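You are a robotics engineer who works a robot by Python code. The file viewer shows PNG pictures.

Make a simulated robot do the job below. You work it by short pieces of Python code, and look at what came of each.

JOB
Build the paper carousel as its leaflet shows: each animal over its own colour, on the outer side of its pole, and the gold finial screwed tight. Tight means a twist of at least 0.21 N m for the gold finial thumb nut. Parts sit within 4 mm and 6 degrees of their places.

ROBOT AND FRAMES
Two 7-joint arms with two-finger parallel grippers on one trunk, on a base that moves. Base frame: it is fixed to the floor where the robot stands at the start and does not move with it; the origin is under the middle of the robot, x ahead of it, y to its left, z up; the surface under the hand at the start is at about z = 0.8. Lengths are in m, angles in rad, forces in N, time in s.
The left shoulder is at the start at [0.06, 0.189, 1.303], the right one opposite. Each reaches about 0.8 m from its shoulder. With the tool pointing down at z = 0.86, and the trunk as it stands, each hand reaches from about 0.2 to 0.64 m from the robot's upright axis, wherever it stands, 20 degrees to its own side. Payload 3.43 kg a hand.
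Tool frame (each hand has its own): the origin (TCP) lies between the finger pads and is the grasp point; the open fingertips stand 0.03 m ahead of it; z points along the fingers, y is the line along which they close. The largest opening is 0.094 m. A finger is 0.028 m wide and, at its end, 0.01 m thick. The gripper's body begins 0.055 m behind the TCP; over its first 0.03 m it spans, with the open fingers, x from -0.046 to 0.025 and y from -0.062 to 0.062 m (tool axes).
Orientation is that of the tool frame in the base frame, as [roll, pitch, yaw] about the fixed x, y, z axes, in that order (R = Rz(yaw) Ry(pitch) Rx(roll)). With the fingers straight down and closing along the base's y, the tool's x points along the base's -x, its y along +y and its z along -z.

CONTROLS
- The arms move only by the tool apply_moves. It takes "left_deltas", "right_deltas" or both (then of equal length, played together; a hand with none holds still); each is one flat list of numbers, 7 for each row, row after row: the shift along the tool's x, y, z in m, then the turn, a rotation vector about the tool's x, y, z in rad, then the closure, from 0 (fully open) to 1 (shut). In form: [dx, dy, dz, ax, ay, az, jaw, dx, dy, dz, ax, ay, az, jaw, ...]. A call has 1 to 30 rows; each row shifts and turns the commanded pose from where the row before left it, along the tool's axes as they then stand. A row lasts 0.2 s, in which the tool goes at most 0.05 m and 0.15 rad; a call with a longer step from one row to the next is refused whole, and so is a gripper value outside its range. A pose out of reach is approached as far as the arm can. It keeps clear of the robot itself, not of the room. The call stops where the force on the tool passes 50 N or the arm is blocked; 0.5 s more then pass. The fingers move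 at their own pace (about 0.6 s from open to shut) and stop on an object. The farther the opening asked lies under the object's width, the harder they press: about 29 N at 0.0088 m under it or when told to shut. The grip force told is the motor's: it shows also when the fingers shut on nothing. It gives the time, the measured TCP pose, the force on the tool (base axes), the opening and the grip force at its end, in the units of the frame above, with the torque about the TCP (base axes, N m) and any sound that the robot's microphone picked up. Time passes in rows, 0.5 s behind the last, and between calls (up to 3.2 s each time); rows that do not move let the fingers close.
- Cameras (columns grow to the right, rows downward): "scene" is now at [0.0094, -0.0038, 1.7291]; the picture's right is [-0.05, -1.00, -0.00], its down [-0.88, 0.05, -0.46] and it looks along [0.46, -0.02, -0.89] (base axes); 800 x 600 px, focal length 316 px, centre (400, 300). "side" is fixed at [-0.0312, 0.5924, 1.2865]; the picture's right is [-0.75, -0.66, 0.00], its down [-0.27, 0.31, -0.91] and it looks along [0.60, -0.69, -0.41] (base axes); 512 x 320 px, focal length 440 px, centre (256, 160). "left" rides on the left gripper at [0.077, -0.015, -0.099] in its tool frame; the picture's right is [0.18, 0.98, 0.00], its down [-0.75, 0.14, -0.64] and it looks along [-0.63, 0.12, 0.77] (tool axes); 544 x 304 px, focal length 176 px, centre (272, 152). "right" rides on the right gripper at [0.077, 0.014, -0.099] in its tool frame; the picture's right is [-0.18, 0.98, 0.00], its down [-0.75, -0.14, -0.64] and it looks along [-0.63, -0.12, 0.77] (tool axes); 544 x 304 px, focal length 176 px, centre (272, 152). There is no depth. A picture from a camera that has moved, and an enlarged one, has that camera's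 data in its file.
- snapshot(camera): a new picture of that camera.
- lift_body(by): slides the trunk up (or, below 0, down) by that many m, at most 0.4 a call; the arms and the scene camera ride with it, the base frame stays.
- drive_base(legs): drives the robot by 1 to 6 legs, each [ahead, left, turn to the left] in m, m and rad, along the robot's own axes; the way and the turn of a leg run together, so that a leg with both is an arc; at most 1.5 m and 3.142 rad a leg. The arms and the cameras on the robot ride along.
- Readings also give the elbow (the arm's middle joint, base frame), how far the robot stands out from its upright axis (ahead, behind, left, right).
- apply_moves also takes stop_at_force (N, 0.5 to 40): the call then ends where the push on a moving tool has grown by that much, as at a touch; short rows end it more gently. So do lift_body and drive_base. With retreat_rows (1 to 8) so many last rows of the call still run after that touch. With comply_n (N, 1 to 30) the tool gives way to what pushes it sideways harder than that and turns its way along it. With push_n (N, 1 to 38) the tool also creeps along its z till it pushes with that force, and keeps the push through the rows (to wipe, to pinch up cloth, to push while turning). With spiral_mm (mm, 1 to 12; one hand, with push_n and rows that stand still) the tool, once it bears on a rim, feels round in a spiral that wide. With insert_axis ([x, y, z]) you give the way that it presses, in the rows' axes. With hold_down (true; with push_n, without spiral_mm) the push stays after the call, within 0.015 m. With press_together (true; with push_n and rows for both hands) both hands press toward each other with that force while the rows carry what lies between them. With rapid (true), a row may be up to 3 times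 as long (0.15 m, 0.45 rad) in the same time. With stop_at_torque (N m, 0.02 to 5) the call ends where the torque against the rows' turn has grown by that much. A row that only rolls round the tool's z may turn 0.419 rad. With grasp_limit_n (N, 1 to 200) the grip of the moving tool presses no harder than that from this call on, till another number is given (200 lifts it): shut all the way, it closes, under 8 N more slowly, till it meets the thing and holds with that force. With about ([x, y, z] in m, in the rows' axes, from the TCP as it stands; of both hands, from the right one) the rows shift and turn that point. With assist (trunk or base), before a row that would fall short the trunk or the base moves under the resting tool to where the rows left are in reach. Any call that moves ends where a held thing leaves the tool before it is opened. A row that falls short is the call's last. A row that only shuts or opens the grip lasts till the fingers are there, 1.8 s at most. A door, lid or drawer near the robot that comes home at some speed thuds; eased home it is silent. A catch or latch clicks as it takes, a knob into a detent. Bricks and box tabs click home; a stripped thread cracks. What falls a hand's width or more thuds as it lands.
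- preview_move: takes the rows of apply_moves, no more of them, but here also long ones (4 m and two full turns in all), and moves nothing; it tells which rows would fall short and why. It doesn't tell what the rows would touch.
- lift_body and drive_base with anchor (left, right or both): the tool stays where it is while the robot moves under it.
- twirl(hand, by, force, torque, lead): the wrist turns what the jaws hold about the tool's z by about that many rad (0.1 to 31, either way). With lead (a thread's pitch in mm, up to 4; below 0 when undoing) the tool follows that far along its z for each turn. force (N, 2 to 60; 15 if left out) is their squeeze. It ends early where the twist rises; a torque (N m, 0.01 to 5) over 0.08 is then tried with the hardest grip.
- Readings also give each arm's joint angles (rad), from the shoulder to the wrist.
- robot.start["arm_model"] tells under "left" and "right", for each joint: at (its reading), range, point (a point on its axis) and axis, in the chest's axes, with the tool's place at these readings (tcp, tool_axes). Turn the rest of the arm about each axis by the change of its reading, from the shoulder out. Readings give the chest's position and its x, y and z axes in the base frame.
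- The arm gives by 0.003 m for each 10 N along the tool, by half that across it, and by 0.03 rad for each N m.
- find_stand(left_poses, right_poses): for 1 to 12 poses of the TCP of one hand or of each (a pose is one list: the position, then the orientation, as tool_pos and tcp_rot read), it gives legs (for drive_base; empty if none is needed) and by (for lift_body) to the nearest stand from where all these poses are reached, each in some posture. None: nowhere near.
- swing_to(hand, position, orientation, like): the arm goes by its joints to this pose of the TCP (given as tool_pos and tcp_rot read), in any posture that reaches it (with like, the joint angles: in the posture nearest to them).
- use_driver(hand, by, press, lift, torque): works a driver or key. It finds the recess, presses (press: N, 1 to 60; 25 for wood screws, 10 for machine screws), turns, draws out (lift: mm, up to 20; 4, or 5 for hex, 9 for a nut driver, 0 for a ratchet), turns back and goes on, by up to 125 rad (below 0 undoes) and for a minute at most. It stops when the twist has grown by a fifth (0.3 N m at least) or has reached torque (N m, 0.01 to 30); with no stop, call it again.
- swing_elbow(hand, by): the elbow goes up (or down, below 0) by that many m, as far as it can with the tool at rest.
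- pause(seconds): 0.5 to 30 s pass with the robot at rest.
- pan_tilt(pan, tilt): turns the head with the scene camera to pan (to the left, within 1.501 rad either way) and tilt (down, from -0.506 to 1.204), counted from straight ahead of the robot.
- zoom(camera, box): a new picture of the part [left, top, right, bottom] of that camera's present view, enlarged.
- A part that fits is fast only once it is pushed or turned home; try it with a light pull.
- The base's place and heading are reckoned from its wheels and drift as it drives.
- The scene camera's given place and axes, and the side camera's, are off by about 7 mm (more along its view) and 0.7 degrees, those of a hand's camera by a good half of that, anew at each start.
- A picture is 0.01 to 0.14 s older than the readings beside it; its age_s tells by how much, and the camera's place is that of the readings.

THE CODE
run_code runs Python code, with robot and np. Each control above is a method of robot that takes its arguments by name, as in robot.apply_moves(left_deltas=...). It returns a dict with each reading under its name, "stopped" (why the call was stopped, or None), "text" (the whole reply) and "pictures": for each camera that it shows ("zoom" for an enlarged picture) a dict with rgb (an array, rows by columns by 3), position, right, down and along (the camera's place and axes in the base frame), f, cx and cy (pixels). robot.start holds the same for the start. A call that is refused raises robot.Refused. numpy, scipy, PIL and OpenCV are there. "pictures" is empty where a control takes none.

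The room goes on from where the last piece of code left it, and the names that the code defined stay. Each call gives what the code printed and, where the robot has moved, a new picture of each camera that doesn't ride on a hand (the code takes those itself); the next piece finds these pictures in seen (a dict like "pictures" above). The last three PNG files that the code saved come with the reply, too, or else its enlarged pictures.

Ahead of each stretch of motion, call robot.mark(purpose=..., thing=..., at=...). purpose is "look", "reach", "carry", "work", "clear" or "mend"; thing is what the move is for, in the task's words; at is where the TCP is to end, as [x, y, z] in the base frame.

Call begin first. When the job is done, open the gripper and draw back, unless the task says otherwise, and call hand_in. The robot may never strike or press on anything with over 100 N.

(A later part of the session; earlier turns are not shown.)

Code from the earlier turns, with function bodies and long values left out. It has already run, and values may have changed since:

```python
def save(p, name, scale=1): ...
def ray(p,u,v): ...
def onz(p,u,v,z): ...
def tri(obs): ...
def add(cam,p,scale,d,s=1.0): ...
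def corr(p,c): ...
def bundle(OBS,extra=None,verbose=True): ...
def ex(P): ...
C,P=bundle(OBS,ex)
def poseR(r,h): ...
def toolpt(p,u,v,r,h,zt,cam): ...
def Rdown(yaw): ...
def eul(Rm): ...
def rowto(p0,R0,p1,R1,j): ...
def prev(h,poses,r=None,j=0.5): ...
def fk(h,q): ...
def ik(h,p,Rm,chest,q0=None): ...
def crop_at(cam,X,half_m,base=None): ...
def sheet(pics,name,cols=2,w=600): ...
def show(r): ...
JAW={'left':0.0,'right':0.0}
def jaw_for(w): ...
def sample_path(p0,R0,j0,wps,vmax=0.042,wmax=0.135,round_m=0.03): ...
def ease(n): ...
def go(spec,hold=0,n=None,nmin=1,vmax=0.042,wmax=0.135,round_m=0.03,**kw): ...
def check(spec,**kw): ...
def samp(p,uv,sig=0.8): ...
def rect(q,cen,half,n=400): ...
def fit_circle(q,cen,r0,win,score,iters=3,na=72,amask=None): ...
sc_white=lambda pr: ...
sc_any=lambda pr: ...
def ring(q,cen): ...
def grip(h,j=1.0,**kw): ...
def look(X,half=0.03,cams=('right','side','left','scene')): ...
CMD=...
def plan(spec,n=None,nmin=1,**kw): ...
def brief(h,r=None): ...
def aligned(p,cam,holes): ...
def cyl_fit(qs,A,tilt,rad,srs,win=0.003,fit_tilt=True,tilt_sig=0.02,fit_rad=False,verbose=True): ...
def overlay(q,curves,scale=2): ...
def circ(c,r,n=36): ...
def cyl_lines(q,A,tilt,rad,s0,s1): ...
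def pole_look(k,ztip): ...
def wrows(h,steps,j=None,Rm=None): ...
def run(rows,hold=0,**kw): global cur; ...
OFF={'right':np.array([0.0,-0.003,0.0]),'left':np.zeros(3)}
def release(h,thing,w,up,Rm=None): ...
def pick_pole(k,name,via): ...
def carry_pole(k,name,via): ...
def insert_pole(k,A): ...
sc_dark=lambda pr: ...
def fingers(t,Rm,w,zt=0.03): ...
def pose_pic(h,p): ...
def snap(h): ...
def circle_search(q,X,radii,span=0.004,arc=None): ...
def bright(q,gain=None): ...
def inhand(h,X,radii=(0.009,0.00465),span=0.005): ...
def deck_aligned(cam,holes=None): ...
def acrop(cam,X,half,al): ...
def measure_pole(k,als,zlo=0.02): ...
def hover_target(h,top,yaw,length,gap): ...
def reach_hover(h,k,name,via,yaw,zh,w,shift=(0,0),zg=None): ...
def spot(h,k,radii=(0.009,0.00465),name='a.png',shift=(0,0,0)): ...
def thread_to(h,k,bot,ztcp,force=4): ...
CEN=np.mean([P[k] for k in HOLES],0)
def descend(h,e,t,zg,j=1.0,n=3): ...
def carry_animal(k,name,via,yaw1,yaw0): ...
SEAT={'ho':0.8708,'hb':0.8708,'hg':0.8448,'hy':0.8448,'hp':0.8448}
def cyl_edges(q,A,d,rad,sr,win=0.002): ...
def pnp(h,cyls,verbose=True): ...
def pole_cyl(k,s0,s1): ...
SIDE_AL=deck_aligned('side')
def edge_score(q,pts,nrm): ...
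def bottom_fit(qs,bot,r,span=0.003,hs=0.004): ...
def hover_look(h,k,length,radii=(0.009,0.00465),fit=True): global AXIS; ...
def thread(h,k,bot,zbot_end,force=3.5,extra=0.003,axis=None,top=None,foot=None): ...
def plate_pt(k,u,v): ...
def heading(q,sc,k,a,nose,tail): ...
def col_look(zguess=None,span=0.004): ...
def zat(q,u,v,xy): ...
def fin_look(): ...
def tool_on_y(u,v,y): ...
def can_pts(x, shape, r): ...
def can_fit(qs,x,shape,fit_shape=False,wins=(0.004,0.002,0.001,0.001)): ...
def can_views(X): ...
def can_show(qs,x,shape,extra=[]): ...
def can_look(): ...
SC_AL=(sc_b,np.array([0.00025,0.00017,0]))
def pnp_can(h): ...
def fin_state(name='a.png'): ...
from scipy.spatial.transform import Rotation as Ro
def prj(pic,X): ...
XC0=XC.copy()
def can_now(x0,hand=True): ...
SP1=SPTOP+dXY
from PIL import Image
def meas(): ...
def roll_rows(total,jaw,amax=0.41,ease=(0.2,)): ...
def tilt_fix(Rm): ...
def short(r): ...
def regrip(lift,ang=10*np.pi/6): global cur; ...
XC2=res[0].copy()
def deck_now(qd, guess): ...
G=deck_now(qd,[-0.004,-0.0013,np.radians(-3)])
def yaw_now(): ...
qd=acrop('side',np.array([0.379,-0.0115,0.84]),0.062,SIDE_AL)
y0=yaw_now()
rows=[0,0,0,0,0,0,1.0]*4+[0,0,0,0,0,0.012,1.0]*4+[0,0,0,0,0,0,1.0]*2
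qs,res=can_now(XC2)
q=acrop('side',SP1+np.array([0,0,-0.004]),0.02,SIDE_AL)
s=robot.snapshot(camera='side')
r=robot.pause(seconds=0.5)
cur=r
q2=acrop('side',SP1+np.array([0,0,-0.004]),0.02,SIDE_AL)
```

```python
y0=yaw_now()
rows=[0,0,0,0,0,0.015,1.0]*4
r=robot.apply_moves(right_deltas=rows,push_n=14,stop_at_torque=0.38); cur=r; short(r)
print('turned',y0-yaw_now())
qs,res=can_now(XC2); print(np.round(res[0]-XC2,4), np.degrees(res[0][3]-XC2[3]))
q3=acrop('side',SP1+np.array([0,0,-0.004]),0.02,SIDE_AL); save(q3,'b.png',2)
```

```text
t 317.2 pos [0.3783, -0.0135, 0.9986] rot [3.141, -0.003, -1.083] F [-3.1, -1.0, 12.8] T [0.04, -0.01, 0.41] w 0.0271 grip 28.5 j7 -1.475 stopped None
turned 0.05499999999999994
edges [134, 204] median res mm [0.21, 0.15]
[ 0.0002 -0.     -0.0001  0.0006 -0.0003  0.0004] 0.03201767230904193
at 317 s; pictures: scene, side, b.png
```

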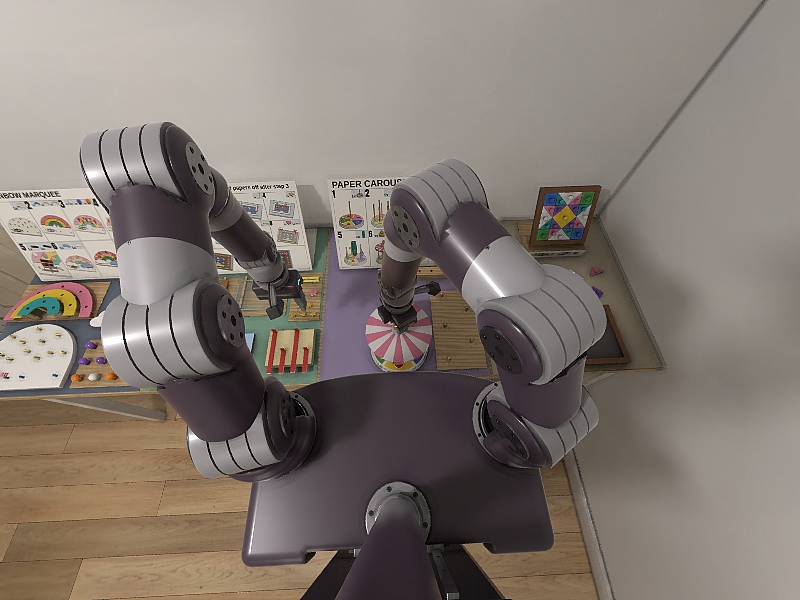

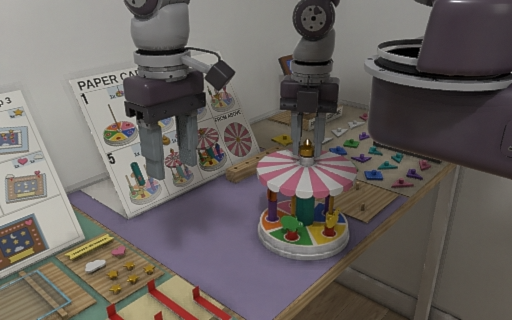

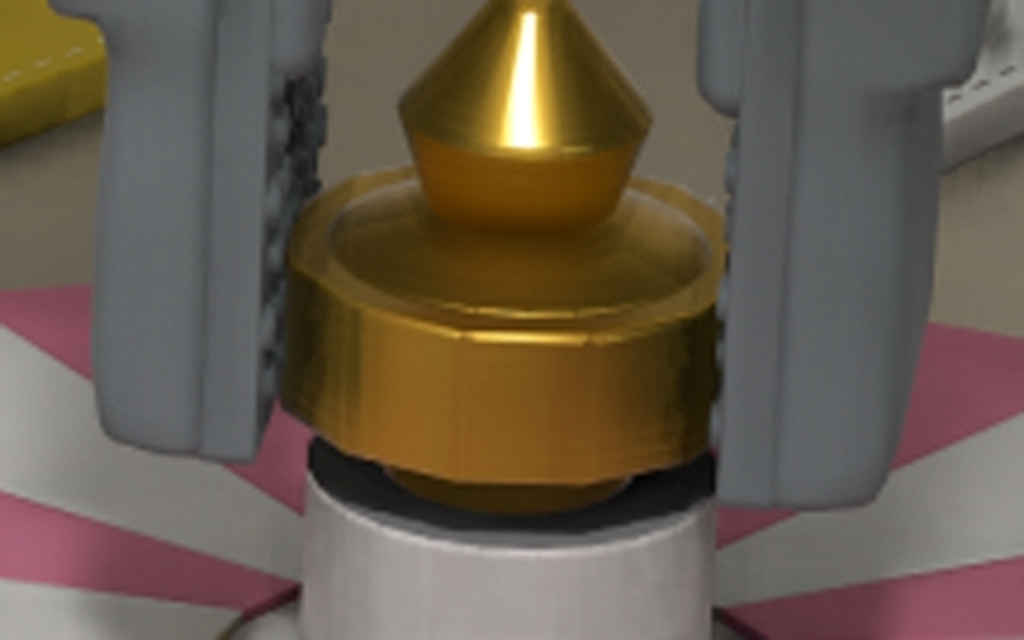

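```python
pm,Rm=meas()
tgt=np.array([0.39,-0.16,1.08])
robot.mark(purpose='clear',thing='gold finial',at=tgt.tolist())
jw=jaw_for(0.05)
rows=[0,0,-0.0015,0,0,-0.05,1.0]+[0,0,-0.002,0,0,-0.015,1.0]+[0,0,0,0,0,0,jw]
Rc=Rm@Ro.from_rotvec([0,0,-0.065+0.012]).as_matrix()
steps=[(0,0,0.008),(0,0,0.018),(0,0,0.022),(0.001,-0.008,0.018),(0.002,-0.022,0.010),(0.003,-0.034,0.004),(0.003,-0.036,0.001),(0.002,-0.03,0),(0.001,-0.016,0)]
for s_ in steps:
    d=Rc.T@np.array(s_); rows+=[float(d[0]),float(d[1]),float(d[2]),0,0,0,jw]
pv=robot.preview_move(right_deltas=rows); print(pv['text'][:300])
if 'every row is in reach' in pv['text']:
    r=robot.apply_moves(right_deltas=rows); cur=r; short(r)
    print([l for l in r['text'].split('\n') if 'sound' in l or 'heard' in l or 'mic' in l])
    pm,Rm=meas(); CMD['right']=(pm,Rm); JAW['right']=jw
    qs,res=can_now(XC2); XC3=res[0]; print(np.round(XC3-XC0,4), np.degrees(XC3[3]-XC0[3]))
    qd=acrop('side',np.array([0.379,-0.0115,0.84]),0.062,SIDE_AL); G3=deck_now(qd,G)
    save(acrop('side',np.array([0.379,-0.0115,0.905]),0.115,SIDE_AL),'a.png',3)
    save(acrop('scene',np.array([0.379,-0.0115,0.9]),0.12,SC_AL),'b.png',2)
```

```text
every row is in reach
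t 320.7 pos [0.3887, -0.1593, 1.0778] rot [-3.141, -0.001, -1.032] F [-0.1, 0.3, 0.3] T [0.02, 0.02, -0.01] w 0.0501 grip 0.1 j7 -2.005 stopped None
[]
edges [141, 302] median res mm [0.21, 0.12]
[-0.0034 -0.0011  0.0001 -0.0373 -0.0004  0.0032] -2.1365471496299375
deck shift mm [-3.49 -1.45] turn deg -1.95 ring r 13.39 -324.2
at 321 s; pictures: scene, side, a.png, b.png
```

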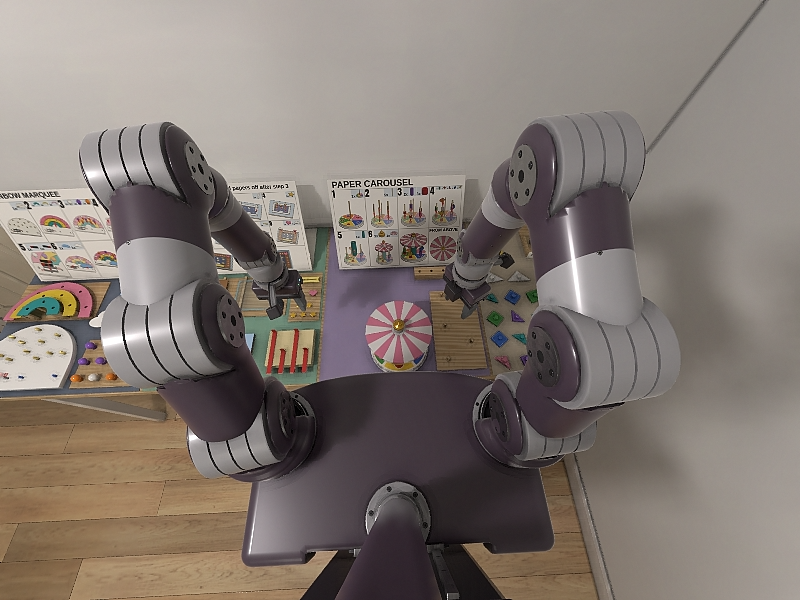

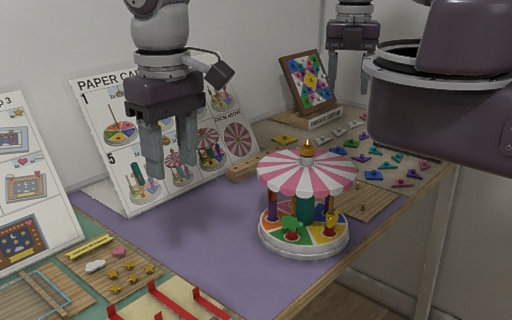

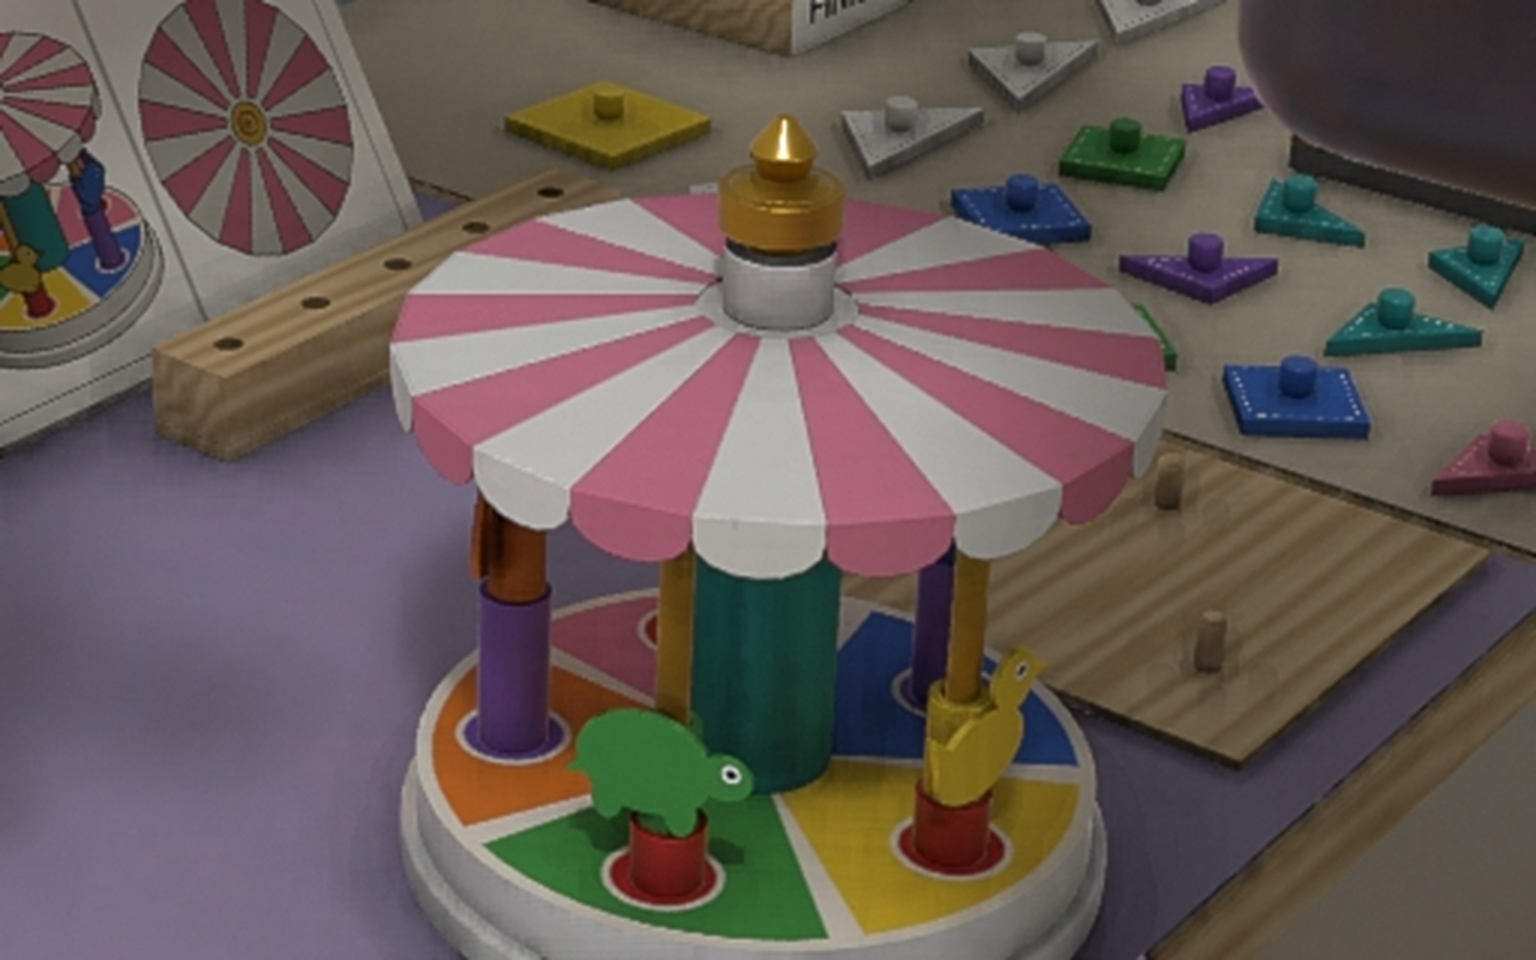

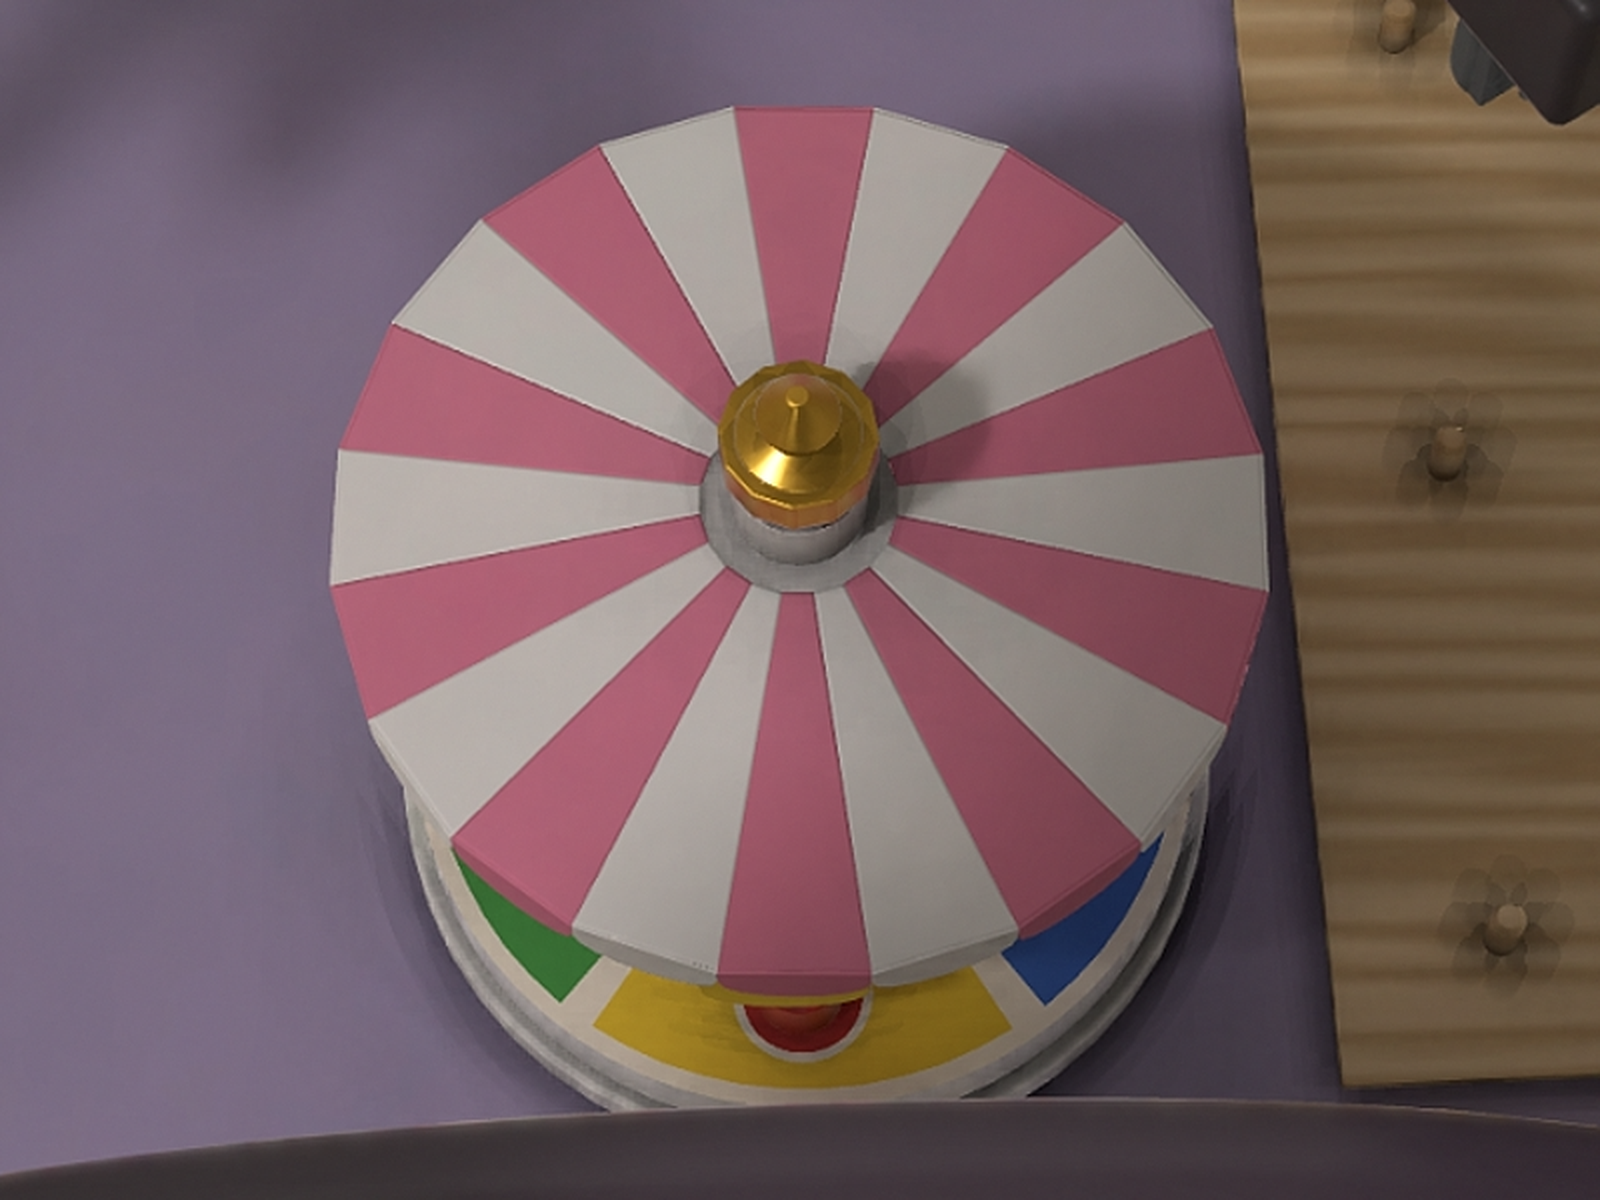

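```python
q4=acrop('side',SP1+np.array([0,0,-0.004]),0.02,SIDE_AL); save(q4,'a.png',2)
qr=crop_at('right',np.array([0.385,-0.06,0.87]),0.09); save(qr,'b.png',3)
ql=crop_at('left',np.array([0.40,0.03,0.87]),0.09); save(ql,'c.png',3)
```

```text
at 321 s; pictures: a.png, b.png, c.png
```

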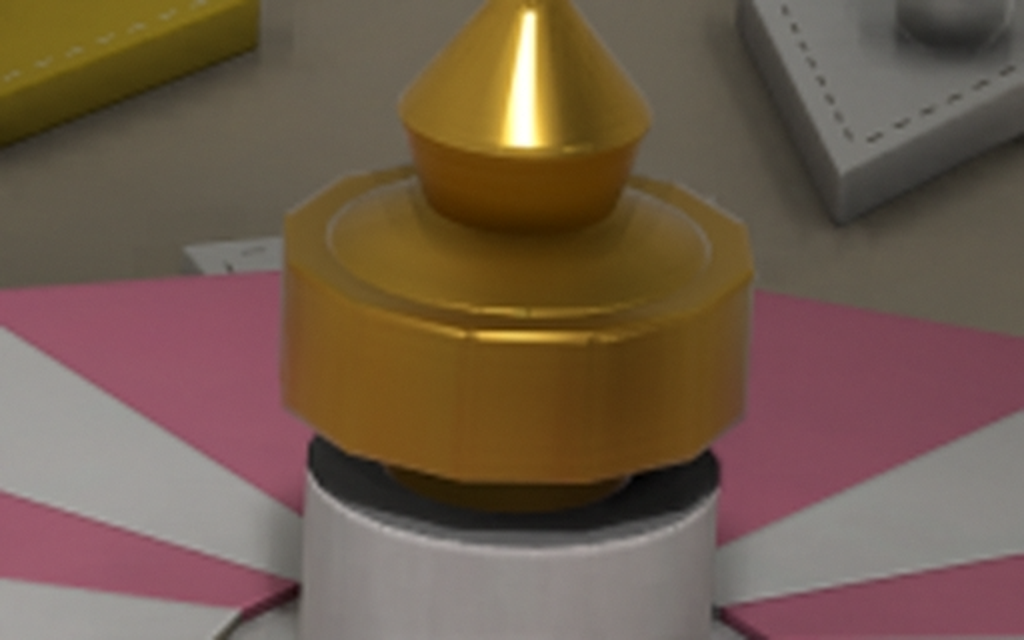

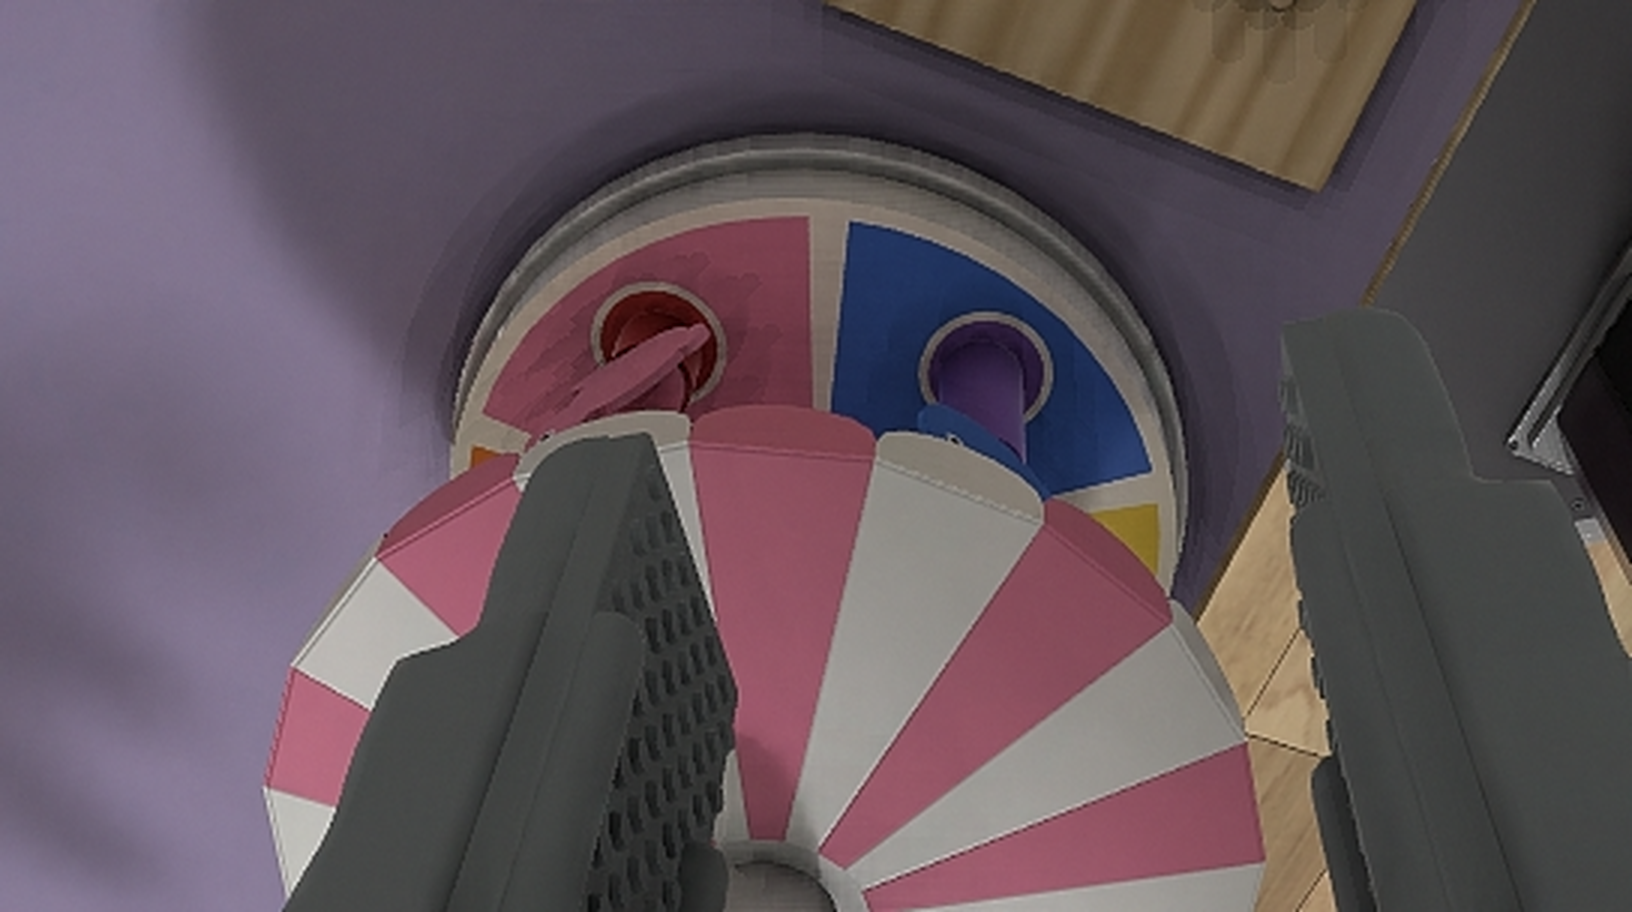

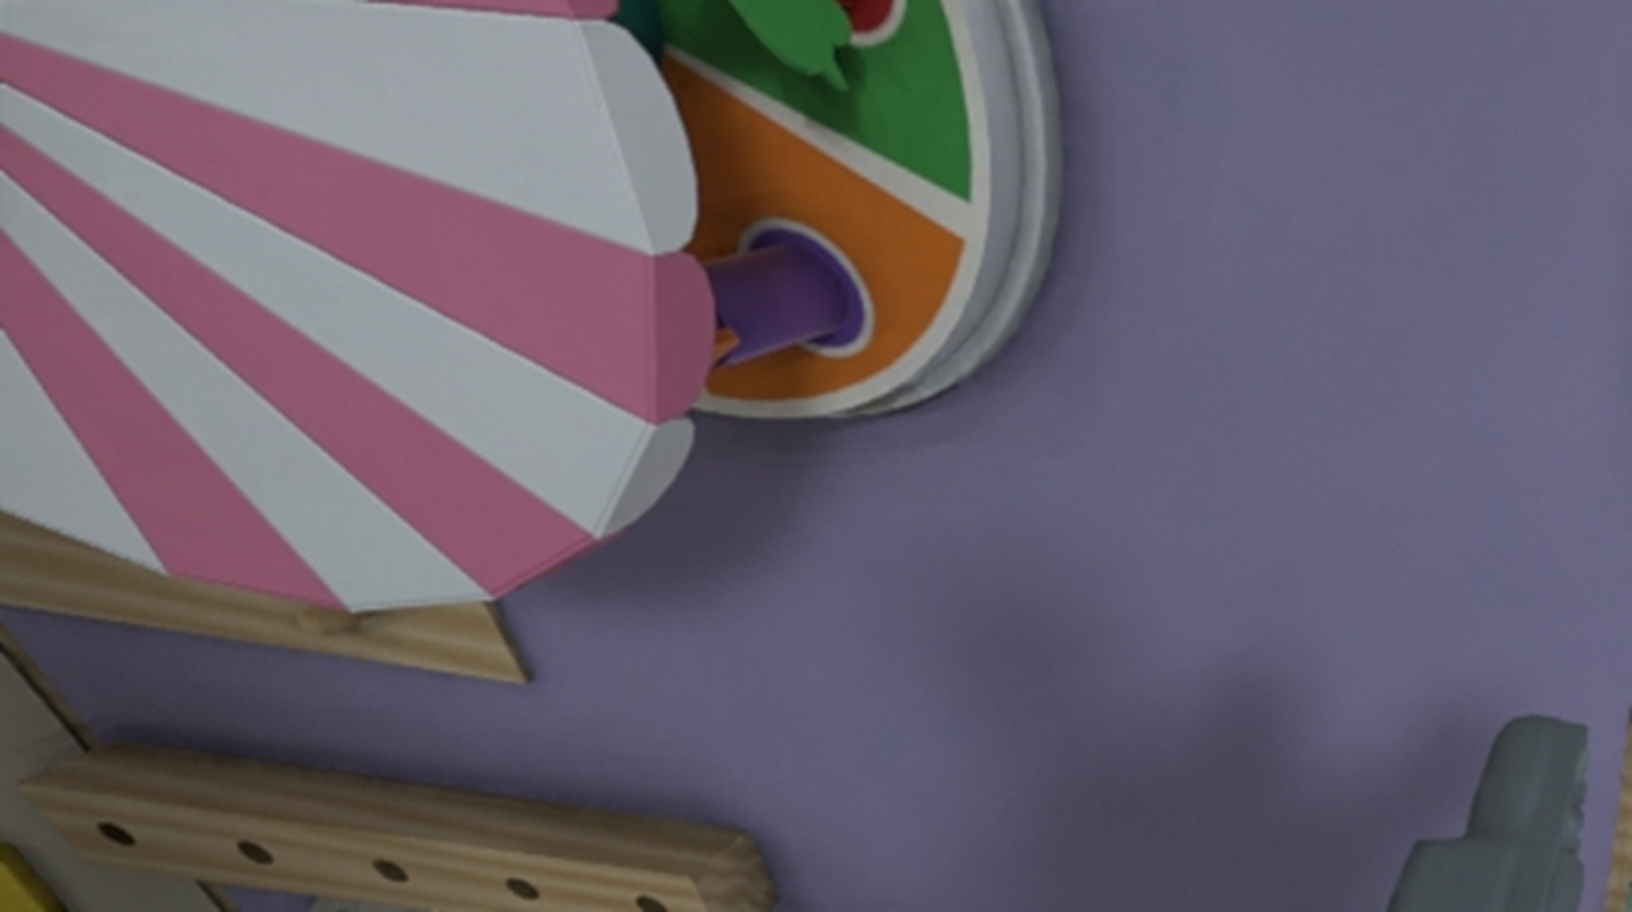

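```python
from PIL import ImageDraw
def tfG(X,g):
    c,s=np.cos(g[2]),np.sin(g[2]); d=np.array(X)-CEN
    return CEN+np.array([c*d[0]-s*d[1]+g[0], s*d[0]+c*d[1]+g[1], d[2]])
CN=tfG(CEN,G3)
def draw(q,keys,scale,off=np.zeros(3)):
    im=Image.fromarray(q['rgb']).resize((q['rgb'].shape[1]*scale,q['rgb'].shape[0]*scale),Image.BICUBIC); d=ImageDraw.Draw(im)
    for k in keys:
        h=tfG(P[k],G3); u=h-CN; u[2]=0; u/=np.linalg.norm(u); t=np.array([-u[1],u[0],0])
        z0=0.8288+(0.04 if k in('ho','hb') else 0.015)
        for z in (z0,z0+0.01,z0+0.02):
            a=prj(q,np.r_[(h+0.0105*u-0.022*t)[:2],z]+off)*scale; b=prj(q,np.r_[(h+0.0105*u+0.022*t)[:2],z]+off)*scale
            d.line([tuple(a),tuple(b)],fill=(255,255,0),width=1)
        for an in np.linspace(0,2*np.pi,30):
            a=prj(q,h+0.0134*np.array([np.cos(an),np.sin(an),0])+off)*scale; d.ellipse([a[0]-1,a[1]-1,a[0]+1,a[1]+1],fill=(0,255,255))
    return im
qr=crop_at('right',np.array([0.392,-0.062,0.855]),0.045)
draw(qr,['hp','hb'],3,OFF['right']).save('a.png')
qs_=acrop('side',np.array([0.379,0.0,0.86]),0.055,SIDE_AL)
draw(qs_,['hg','hy','ho'],3).save('b.png')
qc_=acrop('scene',np.array([0.315,-0.009,0.85]),0.035,SC_AL)
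draw(qc_,['hy'],1).save('c.png')
print(SEAT if not callable(SEAT) else '')
```

```text
{'ho': 0.8708, 'hb': 0.8708, 'hg': 0.8448, 'hy': 0.8448, 'hp': 0.8448}
at 321 s; pictures: a.png, b.png, c.png
```

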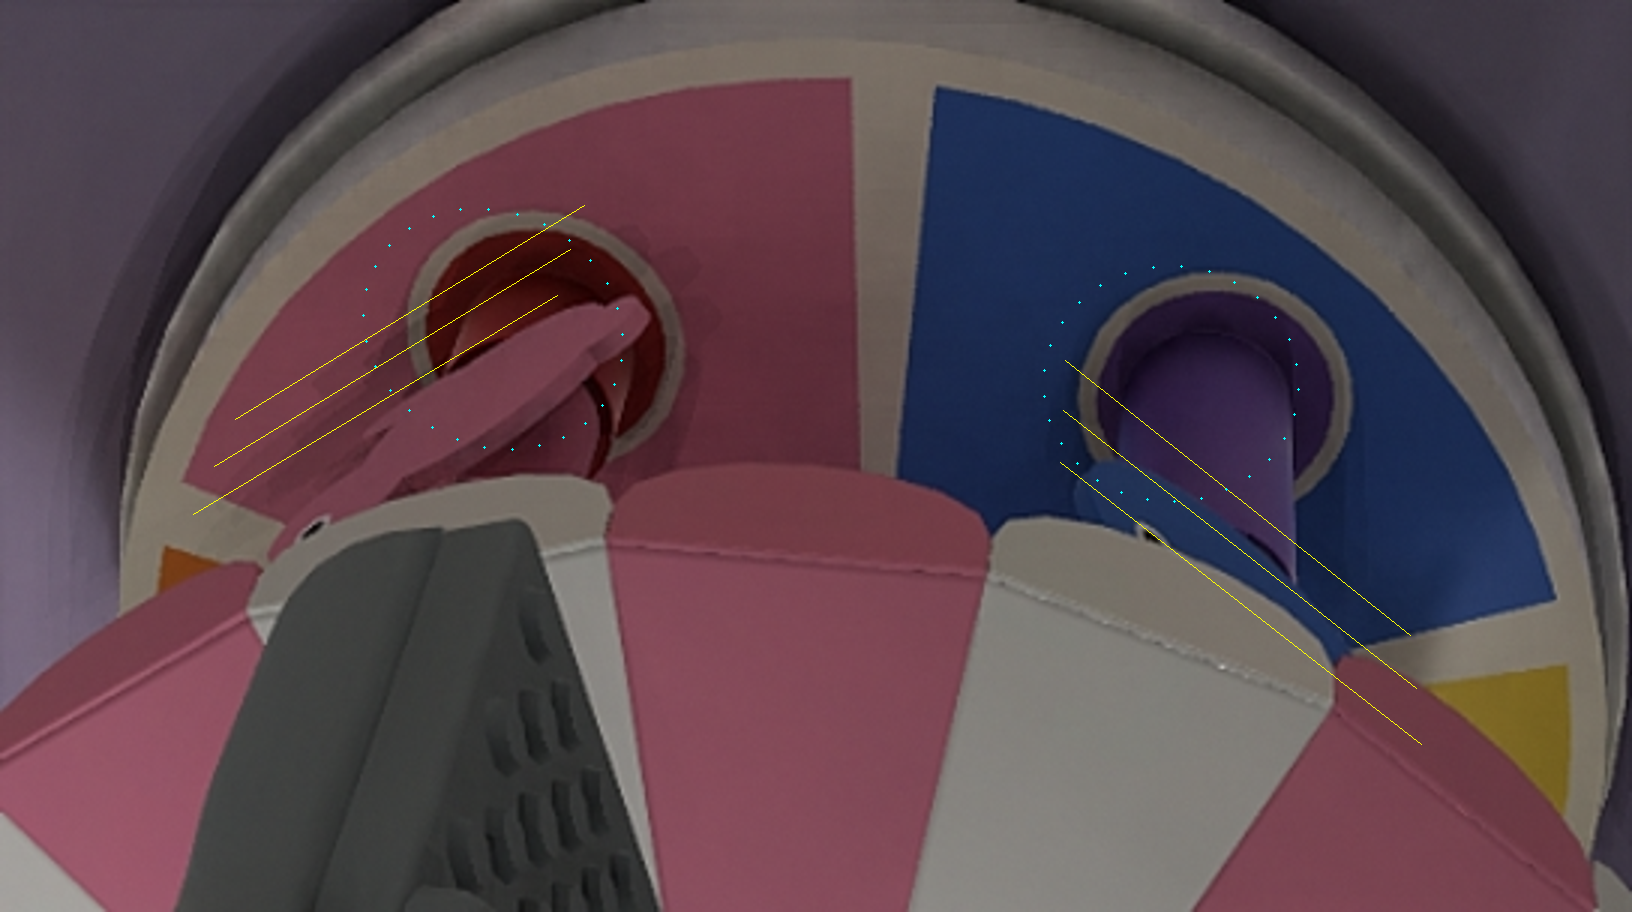

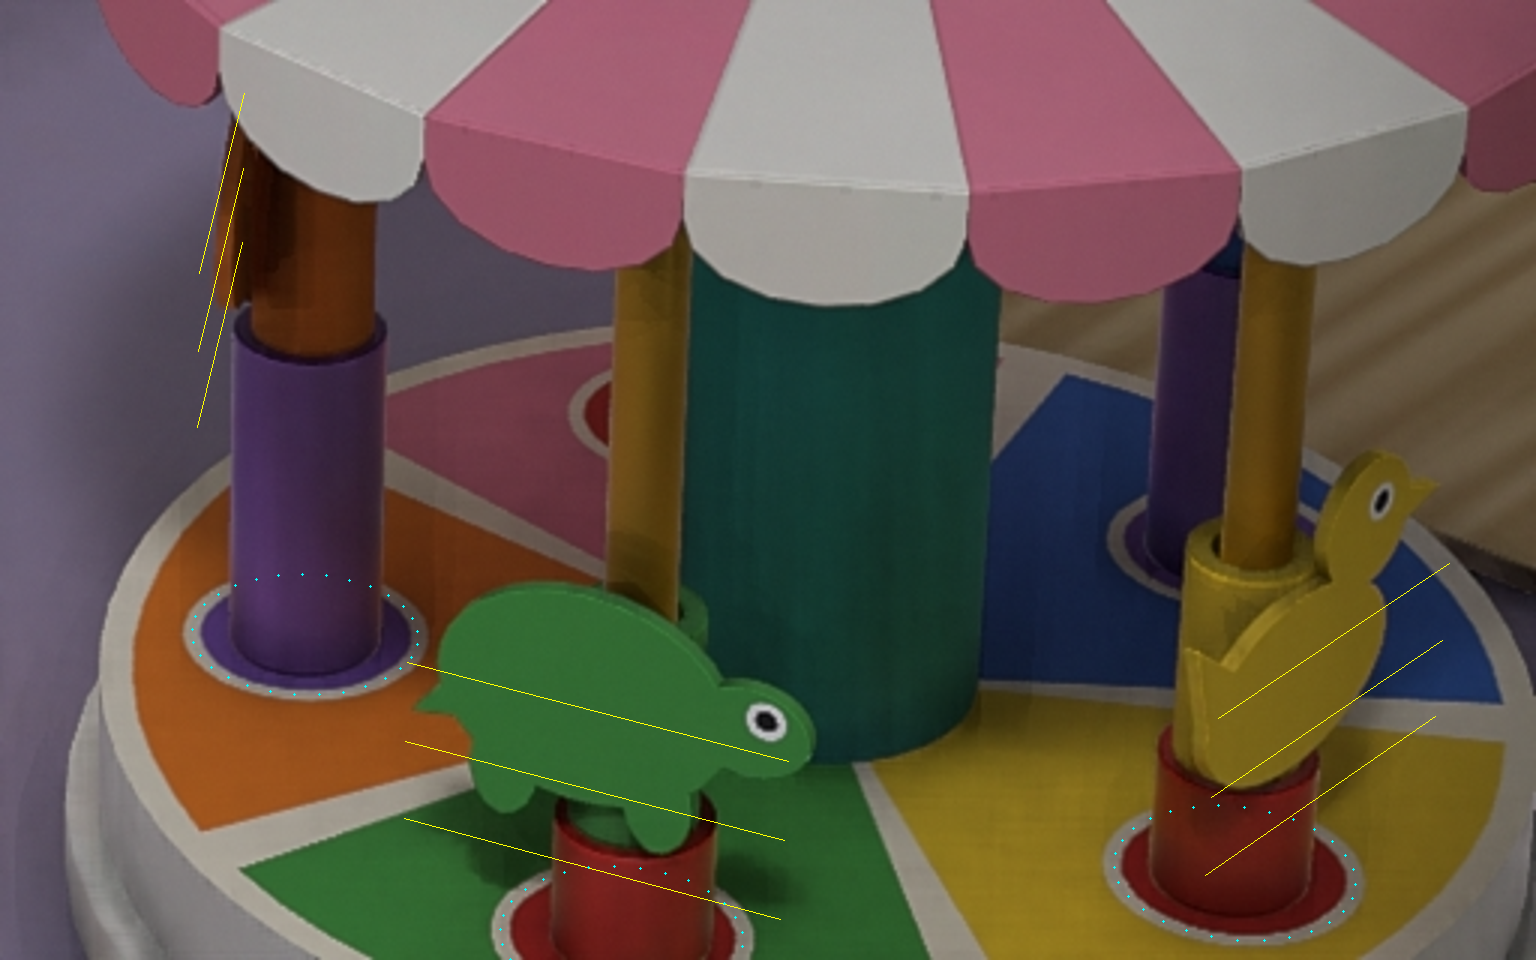

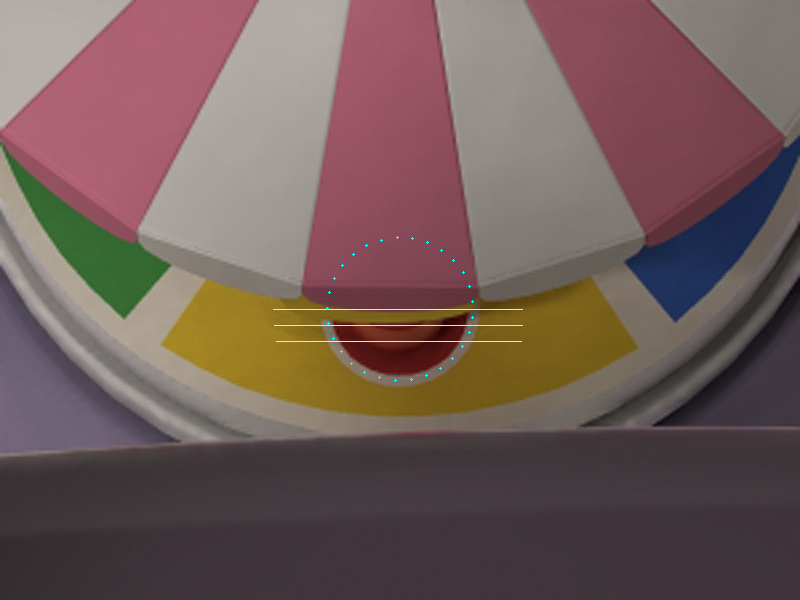

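Request:
hand_in()

```text
Handed in.
```

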